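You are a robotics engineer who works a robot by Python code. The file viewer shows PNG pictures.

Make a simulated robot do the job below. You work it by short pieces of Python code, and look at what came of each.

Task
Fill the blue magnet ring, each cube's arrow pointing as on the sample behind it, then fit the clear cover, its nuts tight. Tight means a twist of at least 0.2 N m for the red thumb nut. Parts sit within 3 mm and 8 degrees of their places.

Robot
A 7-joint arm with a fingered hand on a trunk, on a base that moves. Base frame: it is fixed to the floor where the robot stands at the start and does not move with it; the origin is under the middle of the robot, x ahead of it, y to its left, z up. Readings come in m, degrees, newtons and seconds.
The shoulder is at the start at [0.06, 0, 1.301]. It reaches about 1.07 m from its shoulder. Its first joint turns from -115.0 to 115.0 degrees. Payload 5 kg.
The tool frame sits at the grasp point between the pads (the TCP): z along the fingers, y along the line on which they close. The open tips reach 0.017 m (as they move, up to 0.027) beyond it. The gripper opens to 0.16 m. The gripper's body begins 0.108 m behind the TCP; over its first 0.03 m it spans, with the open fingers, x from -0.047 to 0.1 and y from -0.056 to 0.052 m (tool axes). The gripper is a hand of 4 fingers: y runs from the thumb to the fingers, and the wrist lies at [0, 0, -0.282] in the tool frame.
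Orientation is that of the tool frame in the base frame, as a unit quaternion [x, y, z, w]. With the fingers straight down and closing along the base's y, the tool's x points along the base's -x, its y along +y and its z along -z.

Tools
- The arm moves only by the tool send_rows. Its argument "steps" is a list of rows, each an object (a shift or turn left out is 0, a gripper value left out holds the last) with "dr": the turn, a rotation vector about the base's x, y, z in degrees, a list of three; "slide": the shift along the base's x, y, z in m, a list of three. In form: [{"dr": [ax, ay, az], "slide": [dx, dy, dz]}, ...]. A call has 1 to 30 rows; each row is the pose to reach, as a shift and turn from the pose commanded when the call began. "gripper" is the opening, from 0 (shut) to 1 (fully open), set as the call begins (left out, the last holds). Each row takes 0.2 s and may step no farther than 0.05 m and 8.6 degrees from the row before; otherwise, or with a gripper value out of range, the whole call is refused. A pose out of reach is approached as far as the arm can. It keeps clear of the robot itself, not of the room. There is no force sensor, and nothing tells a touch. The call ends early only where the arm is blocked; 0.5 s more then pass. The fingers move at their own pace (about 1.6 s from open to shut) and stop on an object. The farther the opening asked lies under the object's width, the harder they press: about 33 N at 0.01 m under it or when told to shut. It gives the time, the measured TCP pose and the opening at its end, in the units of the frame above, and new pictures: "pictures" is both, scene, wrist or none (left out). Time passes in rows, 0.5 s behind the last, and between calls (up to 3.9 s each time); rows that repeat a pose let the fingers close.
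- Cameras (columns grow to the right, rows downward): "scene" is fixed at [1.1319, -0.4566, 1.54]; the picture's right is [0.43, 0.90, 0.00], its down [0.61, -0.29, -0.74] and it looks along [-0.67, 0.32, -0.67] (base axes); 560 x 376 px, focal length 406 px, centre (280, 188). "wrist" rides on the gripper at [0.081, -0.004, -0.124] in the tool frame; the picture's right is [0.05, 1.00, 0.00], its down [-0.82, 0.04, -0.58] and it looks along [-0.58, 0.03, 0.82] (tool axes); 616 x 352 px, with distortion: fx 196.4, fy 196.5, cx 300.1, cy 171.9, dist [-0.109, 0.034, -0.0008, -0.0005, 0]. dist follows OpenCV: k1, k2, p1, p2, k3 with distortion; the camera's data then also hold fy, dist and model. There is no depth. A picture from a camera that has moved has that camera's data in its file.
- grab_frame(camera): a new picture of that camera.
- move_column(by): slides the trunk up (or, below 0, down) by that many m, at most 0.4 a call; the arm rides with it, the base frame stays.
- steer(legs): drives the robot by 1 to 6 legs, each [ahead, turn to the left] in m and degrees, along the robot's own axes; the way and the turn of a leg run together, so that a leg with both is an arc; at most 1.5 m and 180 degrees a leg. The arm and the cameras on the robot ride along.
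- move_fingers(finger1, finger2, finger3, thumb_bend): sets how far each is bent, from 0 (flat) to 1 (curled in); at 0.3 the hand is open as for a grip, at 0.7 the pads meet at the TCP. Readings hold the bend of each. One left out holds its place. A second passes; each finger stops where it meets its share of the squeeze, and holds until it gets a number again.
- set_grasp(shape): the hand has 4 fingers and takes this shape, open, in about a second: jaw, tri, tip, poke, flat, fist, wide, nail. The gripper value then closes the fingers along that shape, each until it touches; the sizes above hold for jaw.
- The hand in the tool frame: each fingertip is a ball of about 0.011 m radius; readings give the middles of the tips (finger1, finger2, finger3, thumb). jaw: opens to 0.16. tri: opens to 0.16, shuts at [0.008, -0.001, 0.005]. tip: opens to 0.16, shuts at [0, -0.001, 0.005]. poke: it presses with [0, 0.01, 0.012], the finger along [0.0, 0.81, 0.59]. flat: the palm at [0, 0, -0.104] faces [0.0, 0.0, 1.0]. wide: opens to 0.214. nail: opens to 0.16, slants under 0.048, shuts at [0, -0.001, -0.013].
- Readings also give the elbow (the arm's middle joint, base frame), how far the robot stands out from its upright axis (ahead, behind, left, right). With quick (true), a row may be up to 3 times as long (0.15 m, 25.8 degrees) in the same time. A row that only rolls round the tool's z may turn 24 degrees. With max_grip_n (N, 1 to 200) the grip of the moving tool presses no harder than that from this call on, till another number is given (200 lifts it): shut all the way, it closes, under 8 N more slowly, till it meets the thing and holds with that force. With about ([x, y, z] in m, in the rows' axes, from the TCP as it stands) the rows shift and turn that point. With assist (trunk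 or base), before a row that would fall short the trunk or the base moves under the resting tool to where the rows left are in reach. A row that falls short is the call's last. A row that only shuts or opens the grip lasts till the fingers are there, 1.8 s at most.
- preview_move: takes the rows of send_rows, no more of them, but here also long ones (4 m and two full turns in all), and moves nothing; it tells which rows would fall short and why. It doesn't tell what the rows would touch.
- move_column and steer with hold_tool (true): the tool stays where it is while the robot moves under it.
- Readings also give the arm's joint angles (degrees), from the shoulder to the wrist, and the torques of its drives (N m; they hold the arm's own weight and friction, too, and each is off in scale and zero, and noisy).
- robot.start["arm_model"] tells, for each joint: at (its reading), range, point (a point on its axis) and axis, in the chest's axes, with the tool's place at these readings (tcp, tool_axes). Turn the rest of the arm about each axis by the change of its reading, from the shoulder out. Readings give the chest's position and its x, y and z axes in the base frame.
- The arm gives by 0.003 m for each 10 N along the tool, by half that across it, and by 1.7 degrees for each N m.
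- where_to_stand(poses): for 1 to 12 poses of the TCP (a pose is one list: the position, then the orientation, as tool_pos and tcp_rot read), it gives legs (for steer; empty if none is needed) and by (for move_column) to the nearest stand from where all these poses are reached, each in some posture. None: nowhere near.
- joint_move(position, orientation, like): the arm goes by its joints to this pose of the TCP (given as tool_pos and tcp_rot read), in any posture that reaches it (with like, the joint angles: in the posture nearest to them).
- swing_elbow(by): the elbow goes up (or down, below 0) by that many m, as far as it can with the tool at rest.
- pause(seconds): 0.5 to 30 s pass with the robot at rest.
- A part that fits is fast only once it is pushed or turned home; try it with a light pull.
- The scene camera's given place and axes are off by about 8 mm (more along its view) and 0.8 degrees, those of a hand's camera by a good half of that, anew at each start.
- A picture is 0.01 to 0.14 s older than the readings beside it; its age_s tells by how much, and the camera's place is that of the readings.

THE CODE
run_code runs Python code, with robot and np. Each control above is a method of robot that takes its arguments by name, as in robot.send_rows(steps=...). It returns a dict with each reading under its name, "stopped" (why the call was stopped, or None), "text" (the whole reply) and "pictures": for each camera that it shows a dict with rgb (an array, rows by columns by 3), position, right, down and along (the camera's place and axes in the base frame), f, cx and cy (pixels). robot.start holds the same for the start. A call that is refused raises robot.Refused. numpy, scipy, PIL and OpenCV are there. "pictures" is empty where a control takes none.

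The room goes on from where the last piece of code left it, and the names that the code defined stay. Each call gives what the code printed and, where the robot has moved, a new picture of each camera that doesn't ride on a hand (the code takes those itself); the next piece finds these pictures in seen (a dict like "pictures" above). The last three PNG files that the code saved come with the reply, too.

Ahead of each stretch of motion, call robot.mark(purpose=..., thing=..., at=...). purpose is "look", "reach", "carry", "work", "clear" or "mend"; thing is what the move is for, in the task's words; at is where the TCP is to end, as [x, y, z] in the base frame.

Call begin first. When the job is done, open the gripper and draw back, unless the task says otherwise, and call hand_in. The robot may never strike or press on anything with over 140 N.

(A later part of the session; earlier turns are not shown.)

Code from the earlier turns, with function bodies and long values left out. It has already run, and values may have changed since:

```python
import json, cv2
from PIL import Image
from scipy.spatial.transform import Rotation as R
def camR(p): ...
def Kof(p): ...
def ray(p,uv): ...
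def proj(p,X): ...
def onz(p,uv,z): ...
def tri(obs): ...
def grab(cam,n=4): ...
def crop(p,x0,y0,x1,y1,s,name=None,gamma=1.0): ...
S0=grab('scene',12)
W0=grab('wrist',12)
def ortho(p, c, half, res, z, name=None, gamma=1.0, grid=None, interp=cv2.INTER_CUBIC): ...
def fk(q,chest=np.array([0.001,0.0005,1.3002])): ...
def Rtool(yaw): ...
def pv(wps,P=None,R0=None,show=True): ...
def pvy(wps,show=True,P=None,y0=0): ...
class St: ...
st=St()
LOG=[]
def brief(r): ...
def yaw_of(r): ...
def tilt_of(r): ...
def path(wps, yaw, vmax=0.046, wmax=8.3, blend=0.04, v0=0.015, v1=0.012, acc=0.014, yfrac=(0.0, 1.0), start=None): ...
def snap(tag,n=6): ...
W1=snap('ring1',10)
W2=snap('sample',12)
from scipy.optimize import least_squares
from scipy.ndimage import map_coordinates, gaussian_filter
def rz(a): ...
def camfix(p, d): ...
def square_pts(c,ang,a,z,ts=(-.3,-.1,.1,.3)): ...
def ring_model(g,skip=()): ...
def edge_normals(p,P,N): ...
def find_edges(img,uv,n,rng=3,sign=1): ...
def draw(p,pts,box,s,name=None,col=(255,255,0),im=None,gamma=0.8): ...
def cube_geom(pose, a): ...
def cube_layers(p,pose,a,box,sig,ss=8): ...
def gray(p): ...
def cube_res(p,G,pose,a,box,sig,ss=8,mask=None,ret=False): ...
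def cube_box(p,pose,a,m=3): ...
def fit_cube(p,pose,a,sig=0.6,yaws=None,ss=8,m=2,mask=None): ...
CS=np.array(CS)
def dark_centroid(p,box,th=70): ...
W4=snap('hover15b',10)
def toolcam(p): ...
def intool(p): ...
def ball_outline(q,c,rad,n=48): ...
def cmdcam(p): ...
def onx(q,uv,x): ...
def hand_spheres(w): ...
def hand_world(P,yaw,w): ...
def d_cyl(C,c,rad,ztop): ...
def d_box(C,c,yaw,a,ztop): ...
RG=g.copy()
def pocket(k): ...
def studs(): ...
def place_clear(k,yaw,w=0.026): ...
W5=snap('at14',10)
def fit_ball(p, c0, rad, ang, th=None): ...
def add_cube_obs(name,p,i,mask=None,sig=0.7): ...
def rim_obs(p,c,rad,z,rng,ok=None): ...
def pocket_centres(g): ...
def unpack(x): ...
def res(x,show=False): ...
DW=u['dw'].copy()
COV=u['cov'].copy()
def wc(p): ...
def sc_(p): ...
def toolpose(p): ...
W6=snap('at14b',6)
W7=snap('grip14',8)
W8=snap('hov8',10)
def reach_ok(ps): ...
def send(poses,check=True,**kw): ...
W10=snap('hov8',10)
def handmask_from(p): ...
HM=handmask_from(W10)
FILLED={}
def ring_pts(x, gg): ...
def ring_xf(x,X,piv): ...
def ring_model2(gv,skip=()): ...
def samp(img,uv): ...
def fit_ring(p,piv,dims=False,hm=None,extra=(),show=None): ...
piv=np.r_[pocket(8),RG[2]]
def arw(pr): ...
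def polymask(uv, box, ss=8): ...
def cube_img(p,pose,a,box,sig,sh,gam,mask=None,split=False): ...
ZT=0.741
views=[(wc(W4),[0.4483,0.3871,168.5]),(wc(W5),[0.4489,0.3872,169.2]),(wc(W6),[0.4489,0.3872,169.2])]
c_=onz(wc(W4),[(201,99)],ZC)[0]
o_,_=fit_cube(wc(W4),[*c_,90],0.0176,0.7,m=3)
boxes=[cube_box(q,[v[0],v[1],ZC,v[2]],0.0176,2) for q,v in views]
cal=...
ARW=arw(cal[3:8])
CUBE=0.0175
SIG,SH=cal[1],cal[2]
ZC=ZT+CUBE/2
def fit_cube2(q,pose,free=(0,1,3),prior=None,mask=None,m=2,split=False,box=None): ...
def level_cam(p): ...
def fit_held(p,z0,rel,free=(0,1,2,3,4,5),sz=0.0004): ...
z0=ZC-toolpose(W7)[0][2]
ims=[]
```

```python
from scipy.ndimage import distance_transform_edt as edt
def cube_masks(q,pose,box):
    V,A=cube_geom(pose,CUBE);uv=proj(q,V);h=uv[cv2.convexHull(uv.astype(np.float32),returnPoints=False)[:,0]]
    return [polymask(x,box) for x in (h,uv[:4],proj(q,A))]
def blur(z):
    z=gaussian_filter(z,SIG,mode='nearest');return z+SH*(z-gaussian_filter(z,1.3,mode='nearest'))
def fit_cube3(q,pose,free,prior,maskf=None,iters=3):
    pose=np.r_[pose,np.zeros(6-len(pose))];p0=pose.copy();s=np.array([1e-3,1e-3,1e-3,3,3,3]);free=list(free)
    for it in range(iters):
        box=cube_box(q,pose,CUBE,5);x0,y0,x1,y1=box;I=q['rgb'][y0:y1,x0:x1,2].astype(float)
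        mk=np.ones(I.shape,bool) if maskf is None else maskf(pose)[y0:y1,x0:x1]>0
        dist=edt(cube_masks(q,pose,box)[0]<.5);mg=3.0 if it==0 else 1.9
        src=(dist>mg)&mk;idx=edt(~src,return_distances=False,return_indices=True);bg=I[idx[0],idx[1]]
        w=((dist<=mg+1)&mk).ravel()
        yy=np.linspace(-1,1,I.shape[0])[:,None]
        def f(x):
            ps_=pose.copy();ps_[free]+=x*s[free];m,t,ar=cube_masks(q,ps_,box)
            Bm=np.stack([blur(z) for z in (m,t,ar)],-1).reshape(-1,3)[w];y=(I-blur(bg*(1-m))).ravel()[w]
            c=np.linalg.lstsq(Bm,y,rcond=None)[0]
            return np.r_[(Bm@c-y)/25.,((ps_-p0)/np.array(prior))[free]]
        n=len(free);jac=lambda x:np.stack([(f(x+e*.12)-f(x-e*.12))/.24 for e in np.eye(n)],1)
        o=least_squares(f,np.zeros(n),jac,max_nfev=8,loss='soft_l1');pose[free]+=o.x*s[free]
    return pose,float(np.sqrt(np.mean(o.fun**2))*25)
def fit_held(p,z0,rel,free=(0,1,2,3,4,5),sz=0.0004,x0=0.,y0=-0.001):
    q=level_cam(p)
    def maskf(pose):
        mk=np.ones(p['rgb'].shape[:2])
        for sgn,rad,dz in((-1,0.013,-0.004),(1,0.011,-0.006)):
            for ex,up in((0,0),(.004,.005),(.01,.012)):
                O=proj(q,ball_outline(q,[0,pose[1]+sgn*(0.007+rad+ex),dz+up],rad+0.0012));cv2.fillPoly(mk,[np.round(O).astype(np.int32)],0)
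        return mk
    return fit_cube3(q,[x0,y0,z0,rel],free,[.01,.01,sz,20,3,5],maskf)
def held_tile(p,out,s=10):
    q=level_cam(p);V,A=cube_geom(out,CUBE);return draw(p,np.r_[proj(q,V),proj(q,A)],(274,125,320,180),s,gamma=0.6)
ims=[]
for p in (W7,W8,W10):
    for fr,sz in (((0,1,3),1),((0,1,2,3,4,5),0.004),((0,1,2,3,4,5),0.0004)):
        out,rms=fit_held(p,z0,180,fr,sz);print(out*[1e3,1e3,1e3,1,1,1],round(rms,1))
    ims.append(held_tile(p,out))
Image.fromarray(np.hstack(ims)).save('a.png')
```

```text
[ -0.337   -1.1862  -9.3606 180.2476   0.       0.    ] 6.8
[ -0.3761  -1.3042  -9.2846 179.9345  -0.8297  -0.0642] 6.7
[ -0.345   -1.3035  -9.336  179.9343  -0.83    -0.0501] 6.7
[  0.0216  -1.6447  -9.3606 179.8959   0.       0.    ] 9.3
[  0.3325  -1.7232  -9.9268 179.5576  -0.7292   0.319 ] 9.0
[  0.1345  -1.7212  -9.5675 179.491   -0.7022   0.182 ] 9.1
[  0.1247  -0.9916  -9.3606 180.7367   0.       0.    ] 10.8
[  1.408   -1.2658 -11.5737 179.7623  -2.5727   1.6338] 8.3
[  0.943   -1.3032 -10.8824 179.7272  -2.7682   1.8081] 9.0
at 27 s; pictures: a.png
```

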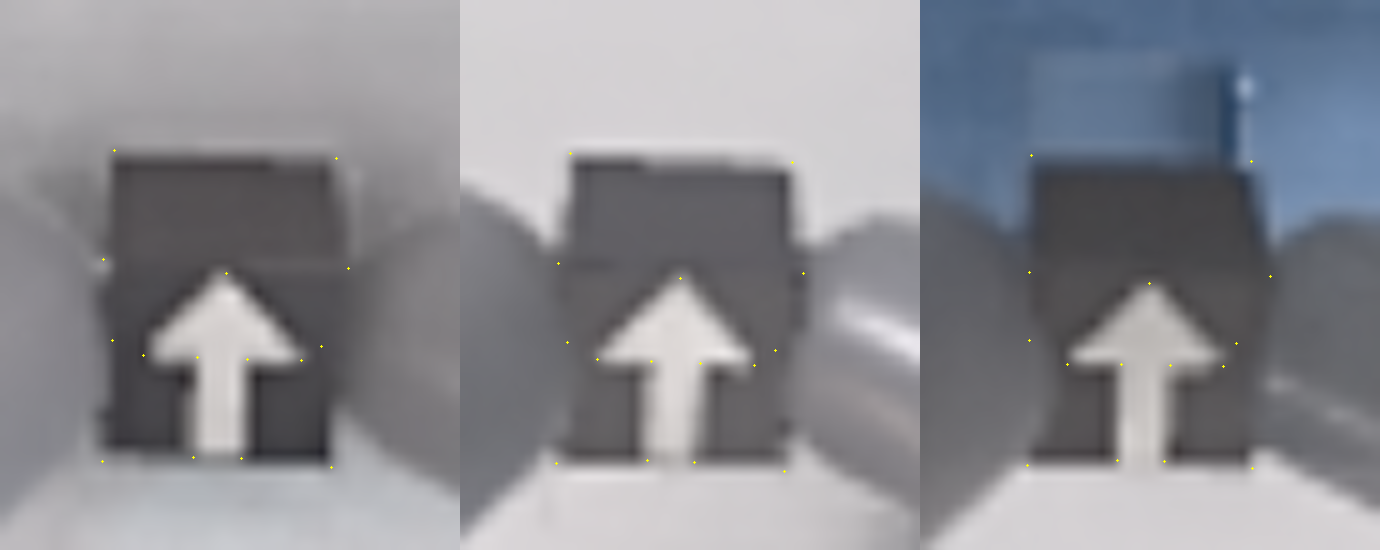

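```python
RG[5:8]=[0.019,0.120,0.0762]
F=np.diag([-1.,1,-1])
def bottom_of(h):
    M=R.from_rotvec([h[4],h[5],0],degrees=True).as_matrix();return h[:3]+M@[0,0,-CUBE/2]
def place_error(p,k,bot,rel,show=None):
    piv=np.r_[pocket(k),RG[2]];x,_,sd,n,rms=fit_ring(p,piv,show=show)
    P,y,M=toolpose(p);b=P+M@F@bot;pk=piv+x[:3]*1e-3
    dy=(RG[3]+x[3]+45*k-(y+rel)+180)%360-180
    return pk-b,dy,(x,n,rms)
bot=np.array([0.0004,-0.00165,-0.0186])
e,dy,info=place_error(W10,8,bot,179.8);print(e*1e3,dy,info)
t1=st.P+e+[0,0,0.0022]
ps=[(np.r_[t1[:2],st.P[2]-0.005],st.yaw+dy),(t1+[0,0,0.002],st.yaw+dy),(t1,st.yaw+dy)]
r=send(ps,max_grip_n=12);brief(r);print(r['fingertips'],r['bend'])
W11=snap('mouth8',10);print(toolpose(W11)[:2],t1)
h,rms=fit_held(W11,-0.0098,180,sz=0.0003);print(h*[1e3,1e3,1e3,1,1,1],rms,bottom_of(h))
e,dy,info=place_error(W11,8,bot,179.8);print(e*1e3,dy,info)
def place_view(p,k,x,name=None,s=12,box=(262,115,334,185)):
    piv=np.r_[pocket(k),RG[2]];P,N=square_pts(pocket(k),RG[3]+45*k,RG[5],RG[2],ts=np.linspace(-.5,.5,11))
    return draw(p,proj(wc(p),ring_xf(x,np.array(P),piv)),box,s,name,gamma=0.7)
place_view(W11,8,info[0],'a.png')
```

```text
[  1.8832   1.2538 -13.4585] 0.1103256513184192 (array([ 1.2104,  1.7595,  0.1618,  0.1256, -0.1294,  0.0756]), 387, 0.17810860809783083)
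t 27.7 pos [0.2788, -0.1679, 0.7739] yaw 181.15 tilt [-0.12  0.11] w 0.0132 q [73.0, 67.9, 28.8, 137.6, -137.9, 39.9, 150.2] stopped None
[[0.0297, 0.0949, 0.0032], [0.0001, 0.0153, 0.006], [-0.0299, 0.0944, 0.0035], [0.0004, -0.0197, 0.0046]] [0.27, 0.68, 0.27, 0.66]
(array([ 0.2782, -0.1671,  0.7756]), np.float64(181.2192278326867)) [ 0.2781 -0.1663  0.777 ]
[  0.0126  -1.4053  -9.7712 179.7185  -3.6946   2.2764] 7.415652370396112 [-0.0003 -0.002  -0.0185]
[-0.4737  0.0932 -1.6157] 0.11236611791792939 (array([ 0.7181,  0.9257,  0.4332,  0.1175, -0.0517, -0.0362]), 355, 0.19333168447257493)
at 28 s; pictures: scene, a.png
```

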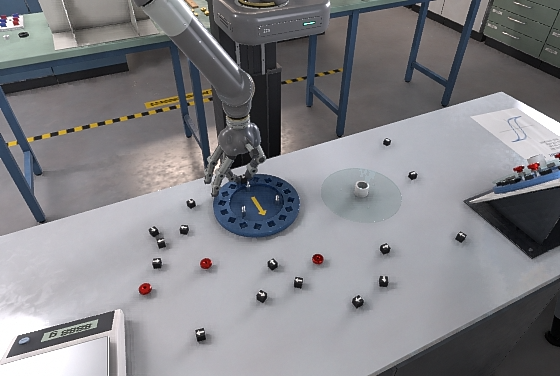

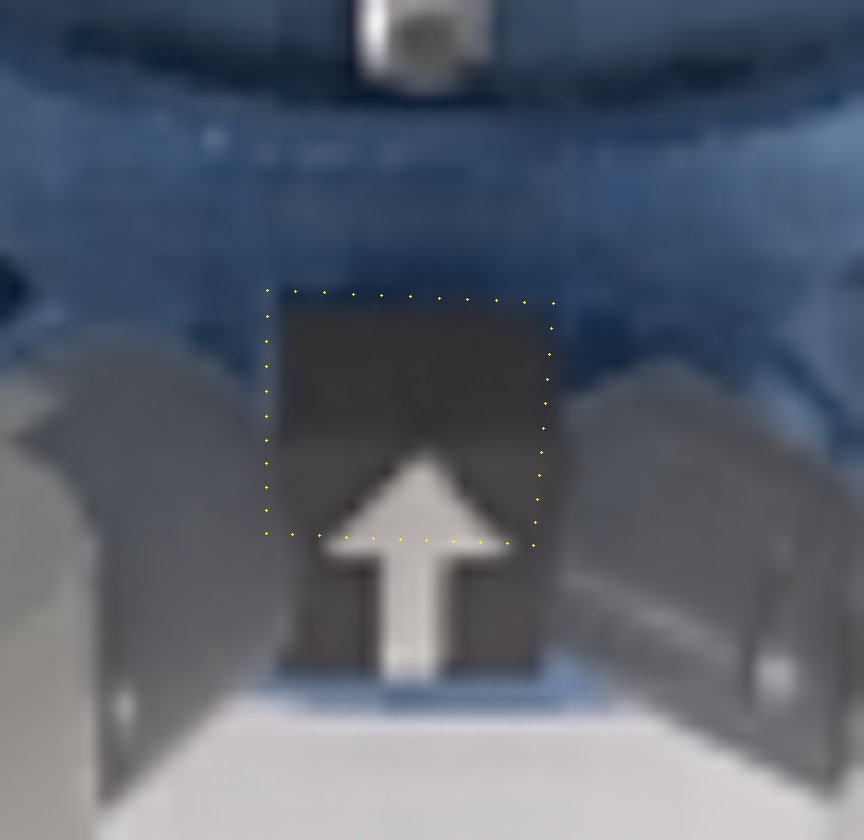

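```python
t1=st.P+[-0.0008,0.0,0]
r=send([(t1+[0,0,-0.0005],st.yaw),(t1+[0,0,-0.002],st.yaw),(t1+[0,0,-0.0036],st.yaw)]);brief(r);print(r['fingertips'],r['bend'],r['joint torques'])
W12=snap('in8',8);e,dy,info=place_error(W12,8,bot,179.8);print(e*1e3,dy,info)
h,rms=fit_held(W12,-0.0098,180,sz=0.0003);print(h*[1e3,1e3,1e3,1,1,1],rms,bottom_of(h))
a_=place_view(W12,8,info[0],s=10)
robot.mark(purpose='clear',thing='magnet cube',at=[float(v) for v in st.P+[0,0,0.06]])
r=send([(st.P,st.yaw)],gripper=0.165);brief(r);print(r['fingertips'],r['bend'])
grab('wrist',4);W13=snap('rel8',8);e,dy,info=place_error(W13,8,bot,179.8);print(e*1e3,dy,info)
b_=place_view(W13,8,info[0],s=10);Image.fromarray(np.hstack([a_,b_])).save('a.png')
crop(W13,0,0,616,352,2,'b.png')
```

```text
t 28.7 pos [0.2754, -0.1667, 0.7753] yaw 181.26 tilt [-0.11 -0.  ] w 0.0127 q [74.3, 68.8, 29.5, 137.8, -138.6, 41.5, 149.0] stopped None
[[0.0297, 0.0949, 0.0032], [0.0001, 0.0153, 0.006], [-0.0299, 0.0944, 0.0035], [0.0004, -0.0197, 0.0046]] [0.27, 0.68, 0.27, 0.66] [1.64, -21.45, 4.8, 2.47, 0.27, 0.01, 0.12]
[ 1.0741 -0.1783 -0.4355] 0.03202504091899527 (array([ 1.6255,  0.2486,  0.2237,  0.1447, -0.0943, -0.0571]), 348, 0.17676545888817036)
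[  0.1948  -1.5856  -9.7542 179.6077  -4.5128   1.3754] 7.770907042696479 [-0.     -0.0023 -0.0185]
t 30.0 pos [0.2753, -0.1665, 0.7748] yaw 181.15 tilt [-0.12  0.23] w 0.0315 q [74.4, 68.8, 29.5, 137.7, -138.2, 41.1, 148.8] stopped None
[[0.0294, 0.1217, -0.0112], [-0.0003, 0.0233, 0.007], [-0.0304, 0.1226, -0.0127], [0.0, -0.0268, 0.0028]] [0.04, 0.64, 0.04, 0.62]
[ 1.3311 -0.4424  0.1183] 0.08027356456682355 (array([ 0.7228,  1.826 ,  0.2115,  0.0076, -0.0735,  0.0988]), 352, 0.19250096979478826)
at 30 s; pictures: scene, a.png, b.png
```

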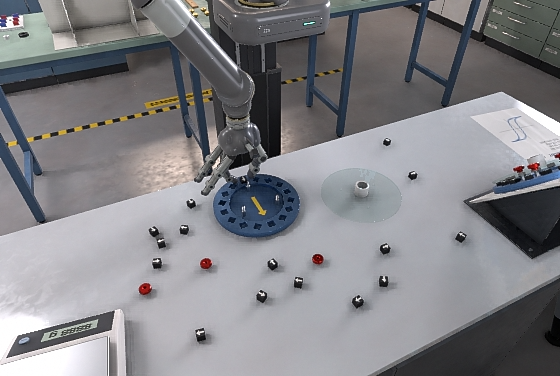

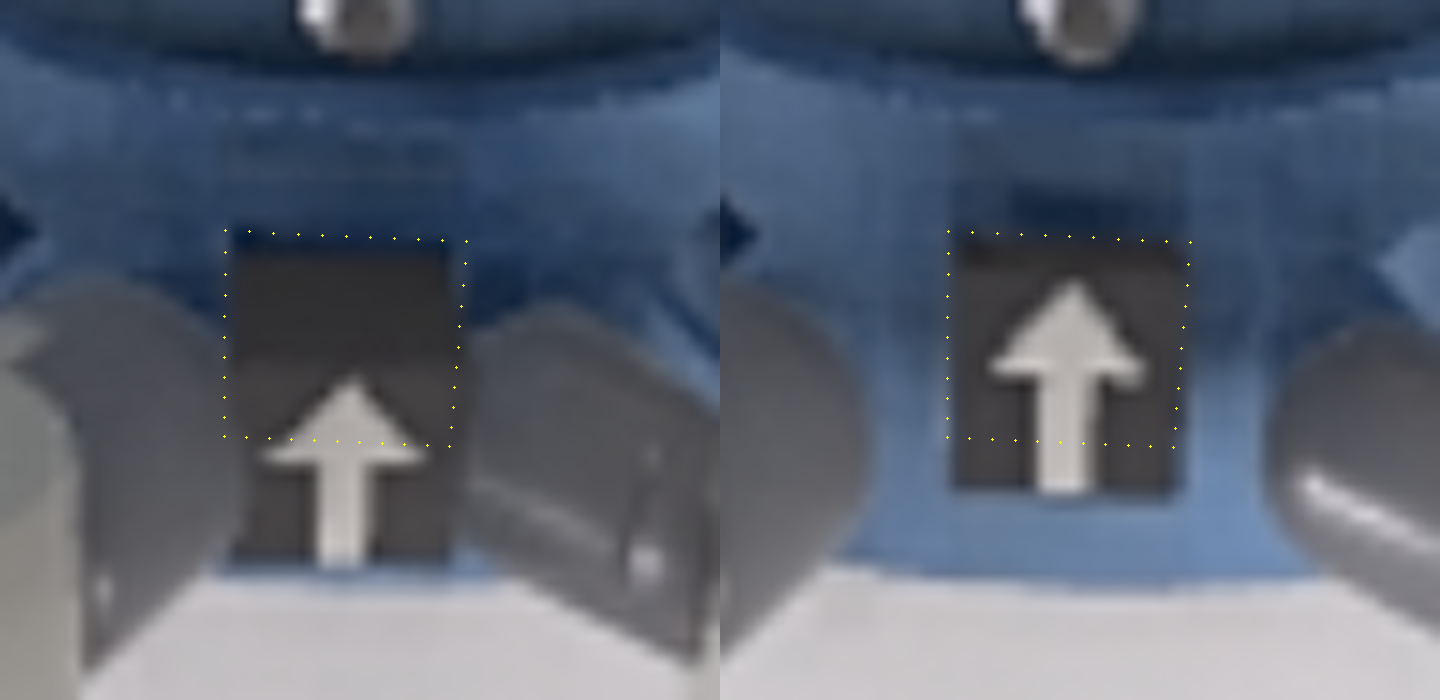

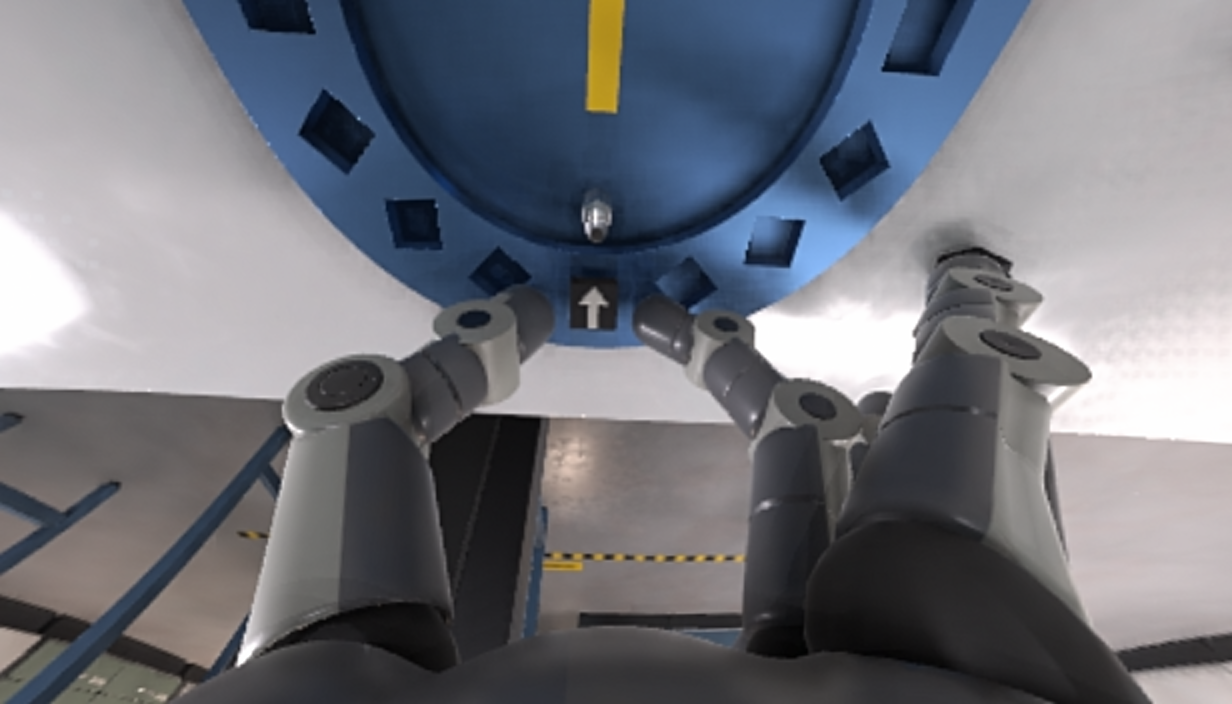

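```python
def ringcam(p,x,piv):
    # camera moved so that the ring stands at its model place
    q=dict(wc(p));M=R.from_rotvec([x[4],x[5],x[3]],degrees=True).as_matrix()
    q['position']=M.T@(q['position']-piv-x[:3]*1e-3)+piv
    for k in('right','down','along'): q[k]=M.T@q[k]
    return q
def cube_masks(q,pose,box):
    V,A=cube_geom(pose,CUBE)
    if pose[2]<RG[2]+CUBE/2 and q.get('clip'): V[4:,2]=RG[2]
    uv=proj(q,V);h=uv[cv2.convexHull(uv.astype(np.float32),returnPoints=False)[:,0]]
    return [polymask(x,box) for x in (h,uv[:4],proj(q,A))]
q=ringcam(W13,info[0],np.r_[pocket(8),RG[2]]);q['clip']=True
out,rms=fit_cube3(q,[*pocket(8),RG[2]-0.003,RG[3]],(0,1,2,3),[.002,.002,.005,10,3,3]);print((out[:3]-[*pocket(8),RG[2]-CUBE/2])*1e3,out[3],rms)
print(ringcam(W13,info[0],np.r_[pocket(8),RG[2]])['position']-wc(W13)['position']+toolpose(W13)[0])
Snow=grab('scene',8);q=sc_(Snow)
o,_=fit_cube(q,[*onz(q,[(412.8,175)],ZC)[0],90],0.017,0.5);print(o[0]);CS[15]=o[0][1]
o,_=fit_cube(q,CS[13],0.017,0.5,yaws=[20,200]);print(o)
for p,i in ((W10,0),(W8,7),(W8,8),(W1,3),(W2,9),(W2,10)):
    o,_=fit_cube(wc(p),CS[i],CUBE,0.7,yaws=[CS[i][3],CS[i][3]+180]);print(i,CS[i],o)
q=wc(W0);o,_=fit_cube(q,CS[13],CUBE,0.7,yaws=[20,200]);print(o)
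NUTS=onz(sc_(S0),[(145,288.2),(205.7,263.2),(317.6,258.8)],0.751);print(NUTS)
```

```text
[ 5.1951 -0.1272 15.8062] 1.5836013290681479 10.775184073557881
[ 0.2755 -0.1677  0.7736]
(np.float64(11.816801944843153), array([ 0.4635,  0.3075,  0.7498, 87.7674]))
[(np.float64(11.212161398474242), array([ 0.2885,  0.3429,  0.7496, 18.1044])), (np.float64(11.684424545307298), array([  0.2887,   0.3427,   0.7496, 197.7191]))]
0 [ 0.2975 -0.3308  0.7496 16.8189] [(np.float64(28.99838225371858), array([ 0.2986, -0.3276,  0.7496, 21.0788])), (np.float64(32.513440120337094), array([  0.2985,  -0.3276,   0.7496, 200.3132]))]
7 [  0.6571  -0.1819   0.7496 233.7093] [(np.float64(10.067104790299517), array([  0.6583,  -0.1812,   0.7496, 232.1247])), (np.float64(15.242272448654377), array([ 0.6584, -0.1812,  0.7496, 52.1824]))]
8 [ 0.6548 -0.2725  0.7496 34.0666] [(np.float64(10.952391343459917), array([ 0.6567, -0.272 ,  0.7496, 30.9843])), (np.float64(14.027298569453055), array([  0.6567,  -0.272 ,   0.7496, 211.2816]))]
3 [  0.4033  -0.4392   0.7496 267.7859] [(np.float64(16.00260058874774), array([  0.4052,  -0.4369,   0.7496, 268.9699])), (np.float64(21.303993992856114), array([ 0.4053, -0.4364,  0.7496, 88.568 ]))]
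9 [ 0.661   0.0599  0.7496 86.9668] [(np.float64(9.490868439710512), array([ 0.6605,  0.0616,  0.7496, 89.5065])), (np.float64(13.65176948139801), array([  0.6605,   0.062 ,   0.7496, 270.3684]))]
10 [  0.7388  -0.0024   0.7496 328.539 ] [(np.float64(10.03255939040012), array([  0.7381,  -0.0003,   0.7496, 330.5594])), (np.float64(11.349795413568998), array([  0.738 ,  -0.0003,   0.7496, 148.4765]))]
[(np.float64(7.923184283456785), array([ 0.2848,  0.3409,  0.7496, 16.6329])), (np.float64(8.357302385436252), array([  0.2848,   0.341 ,   0.7496, 197.0244]))]
[[ 0.5241 -0.5032  0.751 ]
 [ 0.5154 -0.3572  0.751 ]
 [ 0.6189 -0.108   0.751 ]]
at 30 s; pictures: none, as the robot has not moved
```

```python
def fit_arrow(q,pose,prior=(.0005,.0005,.006,5),free=(0,1,2,3),mask=None):
    pose=np.r_[pose,np.zeros(6-len(pose))];p0=pose.copy();s=np.array([1e-3,1e-3,1e-3,3,3,3]);free=list(free);prior=np.r_[prior,5,5][:6]
    for it in range(3):
        box=cube_box(q,pose,CUBE,3);x0,y0,x1,y1=box;I=q['rgb'][y0:y1,x0:x1,0].astype(float)
        m,t,ar=cube_masks(q,pose,box);w=((t>.5)&(edt(ar<.5)<(5 if it==0 else 2.6))).ravel()
        if mask is not None: w&=mask[y0:y1,x0:x1].ravel()>0
        def f(x):
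            ps_=pose.copy();ps_[free]+=x*s[free];a=blur(polymask(proj(q,cube_geom(ps_,CUBE)[1]),box)).ravel()[w]
            Bm=np.c_[a,np.ones(len(a))];y=I.ravel()[w];c=np.linalg.lstsq(Bm,y,rcond=None)[0]
            return np.r_[(Bm@c-y)/40.,((ps_-p0)/prior)[free]]
        n=len(free);jac=lambda x:np.stack([(f(x+e*.12)-f(x-e*.12))/.24 for e in np.eye(n)],1)
        o=least_squares(f,np.zeros(n),jac,max_nfev=10);pose[free]+=o.x*s[free]
    return pose,float(np.sqrt(np.mean(o.fun**2))*40)
q=ringcam(W13,info[0],np.r_[pocket(8),RG[2]])
out,rms=fit_arrow(q,[*pocket(8),RG[2]-0.003,RG[3]]);print((out[:3]-[*pocket(8),RG[2]-CUBE/2])*1e3,out[3],rms)
PROT=0.006
FILLED[8]=np.r_[pocket(8),RG[2]+PROT-CUBE/2,RG[3]]
CS[7,3]=232.5;CS[8,3]=31.5;CS[9,3]=89;CS[10,3]=330;CS[3,3]=268.5;CS[0,3]=19;CS[13,3]=18
TAU=4.0
def Fm(tau): return R.from_euler('x',tau,degrees=True).as_matrix()@np.diag([-1.,1,-1])
def Rt(yaw,tau): return R.from_euler('z',yaw,degrees=True)*R.from_matrix(Fm(tau))
def hand_spheres(w,idle):
    h=w/2;S=[]
    def seg(a,b,r0,r1,n=6):
        for t in np.linspace(0,1,n): S.append((*(np.array(a)*(1-t)+np.array(b)*t),r0*(1-t)+r1*t))
    seg((0,h+.0095,.0065),(0,h+.030,-.013),.011,.012);seg((0,h+.030,-.013),(0,h+.046,-.052),.015,.016)
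    seg((0,-h-.0125,.0035),(0,-h-.026,-.018),.013,.014);seg((0,-h-.026,-.018),(0,-h-.052,-.052),.018,.02)
    for x in (-.03,.03):
        if idle&1: seg((x,.123,-.012),(x,.085,-.055),.012,.015)
        if idle&2: seg((x,.094,.004),(x,.085,-.05),.0115,.016);seg((x,.094,.004),(x,.123,-.012),.0115,.012)
    return np.array(S)
def hand_world(P,yaw,w,idle=3,tau=TAU):
    S=hand_spheres(w,idle);return S[:,:3]@Rt(yaw,tau).as_matrix().T+P,S[:,3]
def place_clear(k,yaw,w=0.028):
    C,rad=hand_world(np.r_[pocket(k)+rz(yaw)@[0,0.0011],RG[2]+0.0187],yaw,w)
    s=min((d_cyl(C,c,0.0042,RG[2]+0.027)-rad).min() for c in studs())
    nb={j:(d_box(C,pocket(j),RG[3]+45*j,0.018,RG[2]+0.0065)-rad).min() for j in range(16) if j!=k}
    return s,nb
PC={}
for k in range(16):
    out=''
    for j in range(4):
        y=(45*k+90*j)%360
        s,nb=place_clear(k,y+RG[3]);PC[k,y]=(s,nb)
        out+=' | %3d: s%3.0f n-%3.0f n+%3.0f o%3.0f'%(y,s*1e3,nb[(k-1)%16]*1e3,nb[(k+1)%16]*1e3,1e3*min(v for jj,v in nb.items() if (jj-k)%16 not in(1,15)))
    print('%2d'%k,out)
```

```text
[ 0.8212 -0.193   8.0449] 0.7565448691459005 17.346872454059707
 0  |   0: s 38 n- -5 n+ -3 o 11 |  90: s 18 n- 20 n+ 20 o 41 | 180: s 38 n- -3 n+ -5 o 11 | 270: s 34 n- 17 n+ 17 o 46
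 1  |  45: s 14 n- -1 n+ -3 o  4 | 135: s -6 n-  9 n+ 17 o 11 | 225: s 12 n-  1 n+ -5 o 18 | 315: s 31 n-  7 n+ 20 o 33
 2  |  90: s  1 n-  7 n+  1 o  4 | 180: s -4 n-  1 n+  7 o  4 | 270: s -4 n-  9 n+ -1 o 20 |   0: s 22 n- -1 n+  9 o 20
 3  | 135: s  6 n- 17 n+  9 o 11 | 225: s 16 n- -3 n+ -1 o  4 | 315: s  2 n- 20 n+  7 o 33 |  45: s 14 n- -5 n+  1 o 18
 4  | 180: s 10 n- 20 n+ 20 o 41 | 270: s 28 n- -3 n+ -5 o 11 |   0: s  8 n- 17 n+ 17 o 46 |  90: s 24 n- -5 n+ -3 o 11
 5  | 225: s  6 n-  9 n+ 17 o 11 | 315: s 34 n-  1 n+ -5 o 18 |  45: s 13 n-  7 n+ 20 o 33 | 135: s  6 n- -1 n+ -3 o  4
 6  | 270: s -2 n-  1 n+  7 o  4 |   0: s  5 n-  9 n+ -1 o 20 |  90: s 27 n- -1 n+  9 o 20 | 180: s  7 n-  7 n+  1 o  4
 7  | 315: s 27 n- -3 n+ -1 o  4 |  45: s-10 n- 20 n+  7 o 33 | 135: s 36 n- -5 n+  1 o 18 | 225: s -7 n- 17 n+  9 o 11
 8  |   0: s 27 n- -3 n+ -5 o 11 |  90: s-15 n- 17 n+ 17 o 46 | 180: s 27 n- -5 n+ -3 o 11 | 270: s-12 n- 20 n+ 20 o 41
 9  |  45: s 36 n-  1 n+ -5 o 18 | 135: s-10 n-  7 n+ 20 o 33 | 225: s 27 n- -1 n+ -3 o  4 | 315: s -7 n-  9 n+ 17 o 11
10  |  90: s 27 n-  9 n+ -1 o 20 | 180: s  5 n- -1 n+  9 o 20 | 270: s -2 n-  7 n+  1 o  4 |   0: s  7 n-  1 n+  7 o  4
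11  | 135: s 13 n- 20 n+  7 o 33 | 225: s 34 n- -5 n+  1 o 18 | 315: s  6 n- 17 n+  9 o 11 |  45: s  6 n- -3 n+ -1 o  4
12  | 180: s  8 n- 17 n+ 17 o 46 | 270: s 28 n- -5 n+ -3 o 11 |   0: s 10 n- 20 n+ 20 o 41 |  90: s 24 n- -3 n+ -5 o 11
13  | 225: s  2 n-  7 n+ 20 o 33 | 315: s 16 n- -1 n+ -3 o  4 |  45: s  6 n-  9 n+ 17 o 11 | 135: s 14 n-  1 n+ -5 o 18
14  | 270: s -4 n- -1 n+  9 o 20 |   0: s -4 n-  7 n+  1 o  4 |  90: s  1 n-  1 n+  7 o  4 | 180: s 22 n-  9 n+ -1 o 20
15  | 315: s 12 n- -5 n+  1 o 18 |  45: s -6 n- 17 n+  9 o 11 | 135: s 14 n- -3 n+ -1 o  4 | 225: s 31 n- 20 n+  7 o 33
at 30 s; pictures: none, as the robot has not moved
```

```python
import random, math
LEFT=[i for i in range(16) if i!=14]
def az(p): return np.degrees(np.arctan2(p[1],p[0]-0.06))
def pick_clear(i,yaw,w=0.034):
    c=CS[i];C,rad=hand_world(np.r_[c[:2],ZT+0.0195],yaw,w,idle=3)
    fx=[d_cyl(C,RG[:2],0.12,RG[2]+0.007),d_cyl(C,COV[:2],0.022,0.79),d_cyl(C,COV[:2],0.117,0.745)+0.004]+[d_cyl(C,n,0.015,0.757) for n in NUTS]+[d_cyl(C,s,0.004,0.782) for s in studs()]
    fx.append(d_box(C,np.array([0.74,0.51]),0,0.28,0.9));fx.append(d_box(C,np.array([0.69,-0.70]),0,0.28,0.81))
    return min((d-rad).min() for d in fx),{j:(d_box(C,CS[j][:2],CS[j][3],0.018,ZT+0.018)-rad).min() for j in LEFT if j!=i}
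def make_tables():
    global PK
    PK={(i,j):pick_clear(i,CS[i][3]+90*j) for i in LEFT for j in range(4)}
make_tables()
def pen(c,good,bad): return 0 if c>=good else (200 if c<bad else 12*(good-c)/(good-bad))
def evalplan(seq,P,yaw,filled,detail=False):
    # seq: list of (cube,pocket); best yaws by dynamic programming
    states={yaw:(0,[])};rem=set(i for i,k in seq);filled=set(filled);P=np.array(P[:2]);extra=0
    for i,k in seq:
        rem.discard(i);c=CS[i];pk=POCK[k];d1=math.dist(c[:2],P)/0.046+3;d2=math.dist(c[:2],pk)/0.046+3;new={}
        if i==5 and not {6,7}<=filled: extra+=100
        rot=(45*k+RG[3]-c[3]+180)%360-180;a1,a2=az(c),az(pk)
        for j in range(4):
            s,nb=PC[k,(45*k+90*j)%360];s2,nb2=PK[i,j]
            p_=pen(s,0.011,0.004)+pen(min([nb[f] for f in filled]),0.006,-0.0015)+pen(min([s2]+[nb2[x] for x in rem]),0.008,0.003)
            if p_>=200: p_=400
            for y2 in ((45*k+90*j)%360+RG[3],(45*k+90*j)%360+RG[3]+360):
                if not 85<=y2-a2<=405: continue
                for ro in (rot,rot-360*np.sign(rot)):
                    y1=y2-ro
                    if not 100<=y1-a1<=400: continue
                    cc=p_+max(d2,abs(ro)/8.3+1)+abs(ro)*0.02+max(0,150-(y2-a2))*0.06+max(0,150-(y1-a1))*0.06
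                    b=min((v[0]+max(d1,abs(y1-y0)/8.3+1)+abs(y1-y0)*0.02,y0) for y0,v in states.items())
                    if y2 not in new or b[0]+cc<new[y2][0]: new[y2]=(b[0]+cc,states[b[1]][1]+[(i,k,y1,y2,p_)])
        if not new: return (1e9,[])
        states=new;filled.add(k);P=pk
    b=min(states.values(),key=lambda v:v[0]);return b[0]+extra,b[1]
POCK=[pocket(k) for k in range(16)]
def anneal(seq,P,yaw,n=6000,T0=15,seed=0,lock=0):
    rnd=random.Random(seed);cur=list(seq);cc=evalplan(cur,P,yaw,FILLED)[0];best=(cc,cur)
    if len(cur)-lock<2: return best
    for t in range(n):
        T=T0*(1-t/n)**2+0.2;s=list(cur);a,b=rnd.sample(range(lock,len(s)),2);m=rnd.random()
        if m<.35: s.insert(b,s.pop(a))
        elif m<.55: s[a],s[b]=s[b],s[a]
        elif m<.85: s[a],s[b]=(s[b][0],s[a][1]),(s[a][0],s[b][1])
        else: s[a],s[b]=(s[a][0],s[b][1]),(s[b][0],s[a][1])
        c2=evalplan(s,P,yaw,FILLED)[0]
        if c2<cc or rnd.random()<math.exp((cc-c2)/T):
            cur,cc=s,c2
            if cc<best[0]: best=(cc,cur)
    return best
import time;t0=time.time()
order=[7,9,6,10,3,13,2,14,5,11,4,12,1,15,0]
seq=list(zip([11,0,3,9,15,7,4,10,2,14+0,6,12,8,5,1],order));seq=[(13 if i==14 else i,k) for i,k in seq]
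b=anneal(seq,st.P,st.yaw,5000);print(b[0],time.time()-t0)
for x in evalplan(b[1],st.P,st.yaw,FILLED)[1]: print(np.round(x,0))
```

```text
363.0775765093791 8.75328516960144
[  1.   9. 198. 226.  11.]
[  0.   7. 199. 136.   8.]
[ 13.   6. 198.  91.   0.]
[ 12.  10. 197.  91.   0.]
[  4.   3. 163. 226.   0.]
[ 10.   0. 240. 271.   0.]
[  5.  11. 262. 136.   0.]
[  2.  13. 148. 136.   0.]
[  6.  12. 192. 181.   5.]
[  3.  14. 179. 181.   0.]
[ 11.  15. 186. 226.   0.]
[  7.   5. 232. 226.   8.]
[ 15.   4. 268. 361.   5.]
[  9.   2. 359. 361.   0.]
[  8.   1. 302. 316.   0.]
at 30 s; pictures: none, as the robot has not moved
```

```python
best=b
for sd_ in (1,2,3):
    b2=anneal(best[1],st.P,st.yaw,7000,T0=10,seed=sd_)
    if b2[0]<best[0]: best=b2
PLAN=evalplan(best[1],st.P,st.yaw,FILLED)[1];print(best[0])
for x in PLAN: print(np.round(x,0))
st.tau=0.0
def mksteps(ch):
    out=[];R0=Rt(st.yaw,st.tau)
    for c in ch:
        p,y=c[0],c[1];tau=c[2] if len(c)>2 else st.tau
        if abs(tau-st.tau)<1e-9: dr=np.array([0,0,y-st.yaw])
        else:
            dr=(Rt(y,tau)*R0.inv()).as_rotvec(degrees=True);assert abs(y-st.yaw)<170
        out.append({'slide':[float(v) for v in np.array(p)-st.P],'dr':[float(v) for v in dr]})
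    return out
def reach_ok(ps):
    n=len(ps);idx=sorted(set(np.linspace(0,n-1,min(n,30)).round().astype(int)))
    r=robot.preview_move(steps=mksteps([ps[i] for i in idx]));ok='every row is in reach' in r['text']
    if not ok: print(r['text'])
    return ok
def send(poses,check=True,**kw):
    r=None
    if check and not reach_ok(poses): raise RuntimeError('not in reach')
    for i in range(0,len(poses),30):
        ch=poses[i:i+30];r=robot.send_rows(steps=mksteps(ch),**kw)
        st.P=np.array(ch[-1][0],float);st.yaw=float(ch[-1][1]);st.last=r
        if len(ch[-1])>2: st.tau=ch[-1][2]
        if r['stopped'] or 'out of reach' in r['text']:
            print(r['text']);raise RuntimeError('stopped')
    return r
def snap(tag,n=5,skip=2):
    if skip: grab('wrist',skip)
    p=grab('wrist',n);p['tag']=tag;p['read']={k:v for k,v in st.last.items() if k not in('pictures','text')};p['cmd']=(st.P.copy(),st.yaw);p['tau']=st.tau
    LOG.append(p);return p
def level_cam(p):
    q=camfix(intool(p),DW);F=Fm(p.get('tau',0));q['position']=F@q['position']
    for k in('right','down','along'): q[k]=F@q[k]
    return q
def fingermask(p,yc,w):
    q=level_cam(p);F=Fm(p.get('tau',0));mk=np.ones(p['rgb'].shape[:2])
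    for sgn,rad,dz in((-1,0.013,0.0038),(1,0.011,0.0063)):
        for ex,up in((0,0),(.004,.005),(.01,.012),(.018,.02)):
            O=proj(q,ball_outline(q,F@[0,yc+sgn*(w/2+rad+ex),dz-up],rad+0.0012));cv2.fillPoly(mk,[np.round(O).astype(np.int32)],0)
    return mk
def fit_held(p,h0,free=(0,1,3,4,5),prior=(.003,.003,.0003,10,1.2,1.2)):
    return fit_cube3(level_cam(p),h0,free,prior,lambda pose:fingermask(p,pose[1]-0.0003,0.014))
def to_level(p,X):
    P,y,M=toolpose(p);return Fm(p.get('tau',0))@M.T@(np.array(X)-P)
ZG=ZT+0.0205; YP=-0.0011; OPEN=0.175
def goto_cube(i,yaw,zt=0.825,via=()):
    c=CS[i];hp=np.r_[c[:2]-rz(yaw)@[0,YP],ZG+0.024]
    robot.mark(purpose='reach',thing='magnet cube',at=[float(hp[0]),float(hp[1]),float(ZG)])
    ps=path([np.r_[st.P[:2],zt],*via,np.r_[hp[:2],zt],hp],yaw,blend=0.035,yfrac=(0.08,0.92),v0=0.015,v1=0.008,acc=0.013)
    if st.tau!=TAU: ps=[(p,y,st.tau+(TAU-st.tau)*min(1,max(0,(j-1))/4)) for j,(p,y) in enumerate(ps)]
    r=send(ps);brief(r);p=snap('hov%d'%i)
    return p
def see_cube(p,i,show=None):
    q=wc(p);c=CS[i].copy();c[2]=ZC;mk=fingermask(p,-0.0015,p['read']['width']-0.002)
    box=(262,112,332,172);G=gray(p)[box[1]:box[3],box[0]:box[2]];m=((G<62)&(mk[box[1]:box[3],box[0]:box[2]]>0)).astype(np.uint8)
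    m=cv2.morphologyEx(m,cv2.MORPH_CLOSE,np.ones((9,9),np.uint8));n,lab,stt,cen=cv2.connectedComponentsWithStats(m)
    if n<2: raise RuntimeError('no cube in view')
    j=1+np.argmax(stt[1:,4]);c[:2]=onz(q,[cen[j]+box[:2]],ZC)[0,:2];res_=[]
    for dy in (0,180,90,270):
        res_.append(fit_cube3(q,[*c[:3],c[3]+dy],(0,1,3),[.01,.01,1,30,1,1],lambda pose:mk,iters=2))
    res_.sort(key=lambda t:t[1]);out,rms=fit_cube3(q,res_[0][0],(0,1,3),[.01,.01,1,30,1,1],lambda pose:mk,iters=1)
    print('cube',i,'seen',out[:4],'off map',np.round((out[:2]-CS[i][:2])*1e3,1),round((out[3]-CS[i][3]+180)%360-180,1),'rms',[round(t[1],1) for t in res_])
    V,A=cube_geom(out,CUBE);return out,draw(p,np.r_[proj(q,V),proj(q,A)],(262,112,334,182),6,show,gamma=0.7)
i,k,y1,y2,_=PLAN[0]
p=goto_cube(i,y1);c,tile=see_cube(p,i,'b.png');crop(p,0,0,616,352,2,'a.png');print(toolpose(p)[:2],st.P)
```

```text
358.2076900193036
[  3.  13. 179. 136.   2.]
[  1.   9. 198. 226.  11.]
[  0.   7. 199. 136.   8.]
[ 12.  10. 197.  91.   0.]
[  4.  11.  73. 136.   0.]
[  2.  14. 148. 181.   0.]
[ 10.   6. 150.  91.   0.]
[ 15.   3. 178. 226.   0.]
[  8.   0. 212. 181.   0.]
[  6.   4. 192. 181.   1.]
[ 11.  15. 186. 226.   0.]
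[  7.   5. 232. 226.   8.]
[ 13.   2. 288. 361.   0.]
[  9.   1. 359. 316.   0.]
[  5.  12. 262. 181.   5.]
t 32.6 pos [0.4009, -0.4423, 0.7842] yaw 178.73 tilt [-0.27 -3.66] w 0.0268 q [75.0, 70.0, 30.7, 94.8, -77.0, 38.7, 79.0] stopped None
cube 3 seen [  0.4041  -0.4377   0.7498 268.0891] off map [0.9 1.5] -0.4 rms [8.6, 25.1, 30.6, 31.0]
(array([ 0.4013, -0.4417,  0.7836]), np.float64(178.76912118012135)) [ 0.4032 -0.4403  0.7855]
at 33 s; pictures: scene, b.png, a.png
```

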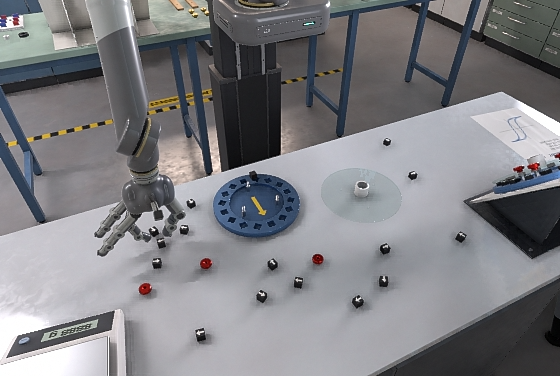

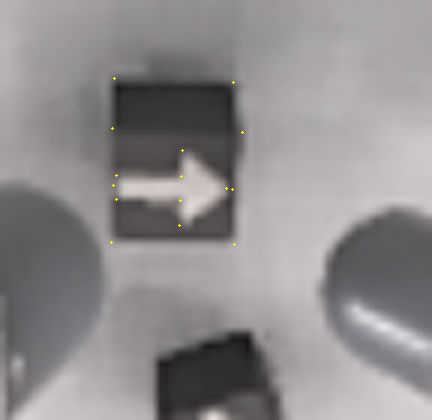

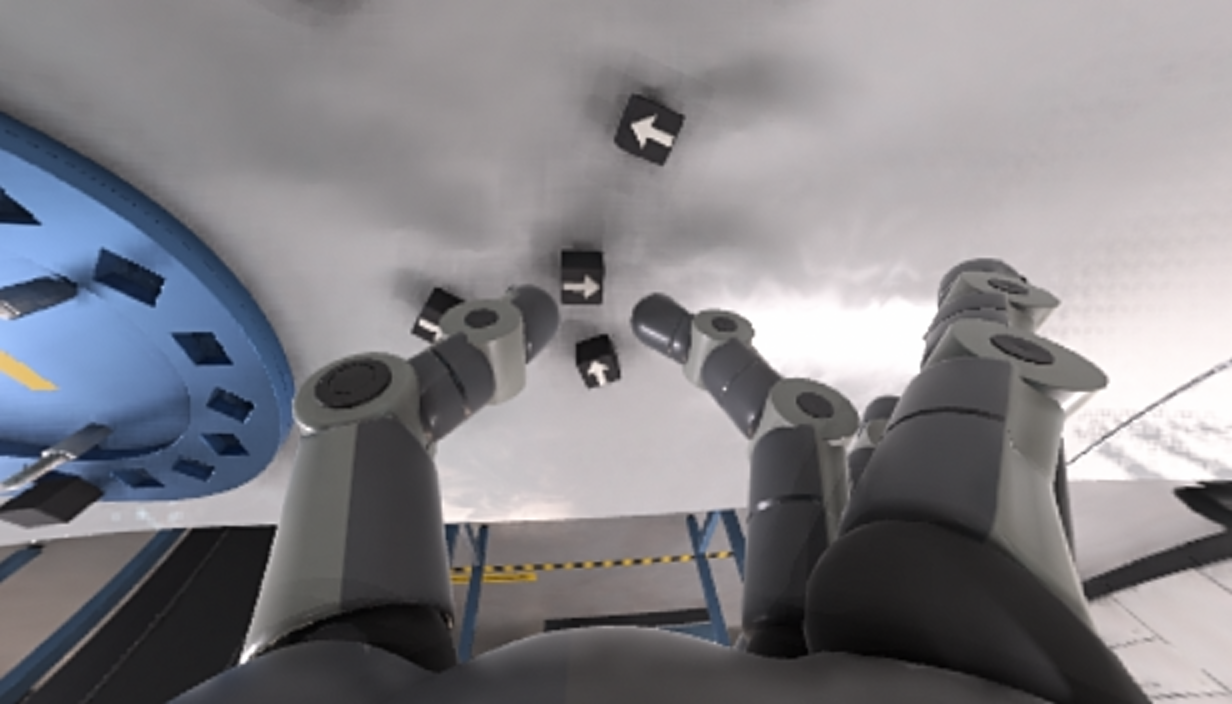

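```python
Wh3=p;c3=c.copy()
Snow=grab('scene',8)
a_=crop(Wh3,0,195,90,285,8,gamma=0.6);b_=crop(Snow,232,158,277,203,16,gamma=0.6)
Image.fromarray(np.hstack([a_,b_])).save('a.png')
q=ringcam(W13,info[0],np.r_[pocket(8),RG[2]])
for t in (0,15,30):
    out,rms=fit_cube3(q,[*pocket(8),RG[2]+0.003,RG[3],0,t],(0,1,2,3,4,5),[.005,.002,.01,10,10,30]);print((out[:3]-[*pocket(8),RG[2]])*1e3,out[3:],rms)
q=wc(Wh3)
for t in (0,15,30):
    out,rms=fit_cube3(q,[*pocket(8)+[0.003,0],RG[2]+0.004,RG[3],0,t],(0,2,5),[.005,.002,.01,10,10,30]);print((out[:3]-[*pocket(8),RG[2]])*1e3,out[3:],rms)
```

```text
[ 1.5813 -0.3094  4.7424] [ 1.0217 -0.8589 13.8036] 7.882037493706926
[ 0.6368 -0.4122  3.8508] [ 1.0794 -1.472  16.3915] 7.9131095119806885
[ 0.4017 -0.4909  3.6028] [ 1.202  -1.9995 16.9566] 7.986235359555473
[ 1.0528  0.     -0.0021] [ 1.0141  0.     -5.4489] 19.856769544527896
[ 1.3718  0.     -0.0624] [ 1.0141  0.     -6.0057] 19.916616806793257
[2.5807 0.     0.4969] [ 1.0141  0.     13.1499] 21.544459671854373
at 33 s; pictures: a.png
```

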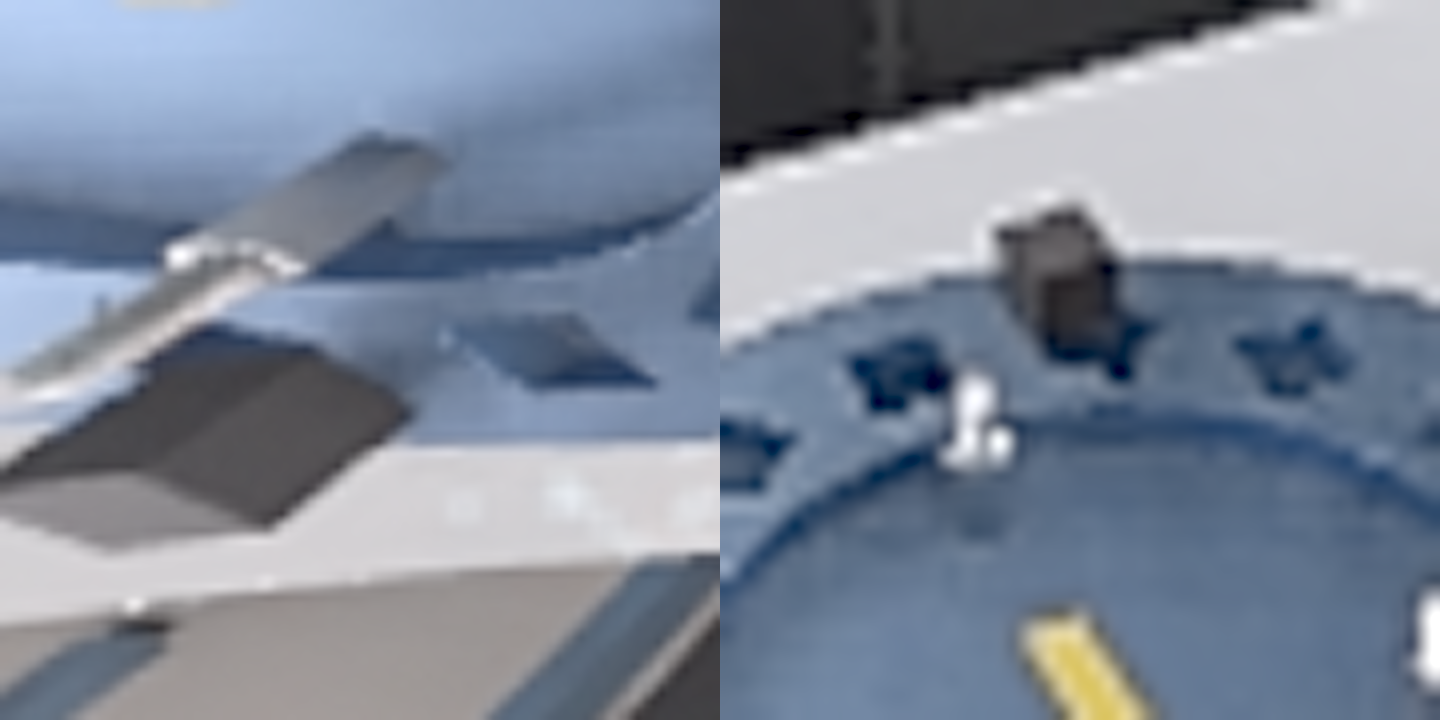

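```python
FILLED.pop(8)
xr,_,_,n_,rm_=fit_ring(Wh3,np.r_[pocket(10),RG[2]]);print(xr,n_,rm_)
qw=ringcam(Wh3,xr,np.r_[pocket(10),RG[2]]);qs=sc_(Snow)
# corners picked in the enlarged wrist picture
cw={'t1':(150,470),'t2':(272,527),'t3':(118,550),'t4':(-20,487),'b1':(305,343),'b2':(413,412),'b4':(175,338)}
cw={k:np.array([u/8-.5,195+v/8-.5]) for k,(u,v) in cw.items()}
def f(x):
    V=cube_geom([x[0],x[1],x[2],x[3],x[4],x[5]],0.018)[0];uv=proj(qw,V)
    m={'t1':3,'t2':2,'t3':1,'t4':0,'b1':7,'b2':6,'b4':4}
    return np.r_[np.concatenate([(uv[j]-cw[k])*(0.3 if k in('t4','b4') else 1) for k,j in m.items()]),(proj(qs,x[:3])[0]-[232+(1062-720)/16-.5,158+285/16-.5])*3]
o=least_squares(f,[0.272,-0.172,0.764,0,0,0],x_scale=[.002,.002,.002,5,5,5]);print(o.x,np.round(o.fun,1),pocket(8),RG[2])
V=cube_geom(o.x,0.018)[0];print(V)
a_=draw(Wh3,proj(qw,V),(0,195,90,285),8,gamma=0.6);b_=draw(Snow,proj(qs,V),(232,158,277,203),16,gamma=0.6)
Image.fromarray(np.hstack([a_,b_])).save('a.png')
ps_=path([np.r_[0.2773,-0.1663,0.825],np.r_[0.4032,-0.4403,0.825],np.r_[0.4032,-0.4403,0.7855]],179,blend=0.035,yfrac=(0.08,0.92),v0=0.015,v1=0.008,acc=0.013,start=(W13['cmd'][0],181.1))
for a in ps_: print(a[0]-W13['cmd'][0])
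```

```text
[-0.3533  2.0135  0.1302 -0.0492  0.0079 -0.0537] 299 0.24621569609289407
[ 0.2732 -0.1328  0.7633  2.0522 -0.05   -2.2738] [-1.7 -0.   1.2 -0.1 -1.3 -0.4 -1.7  0.3  1.5 -0.3  2.4 -1.2 -0.8  0.7  0.1 -1.3] [ 0.2765 -0.1663] 0.754949617600694
[[ 0.2815 -0.1234  0.7726]
 [ 0.2635 -0.1241  0.7719]
 [ 0.2641 -0.1421  0.772 ]
 [ 0.2821 -0.1414  0.7727]
 [ 0.2822 -0.1235  0.7546]
 [ 0.2642 -0.1241  0.7539]
 [ 0.2648 -0.1421  0.754 ]
 [ 0.2828 -0.1415  0.7547]]
[ 0.     -0.      0.0135]
[ 0.0019 -0.004   0.0387]
[ 0.0162 -0.0351  0.0516]
[ 0.0349 -0.0759  0.0516]
[ 0.0537 -0.1168  0.0516]
[ 0.0724 -0.1576  0.0516]
[ 0.0912 -0.1984  0.0516]
[ 0.1097 -0.2387  0.0516]
[ 0.1235 -0.2687  0.0432]
[ 0.1259 -0.274   0.0222]
[ 0.1259 -0.274   0.0121]
at 33 s; pictures: a.png
```

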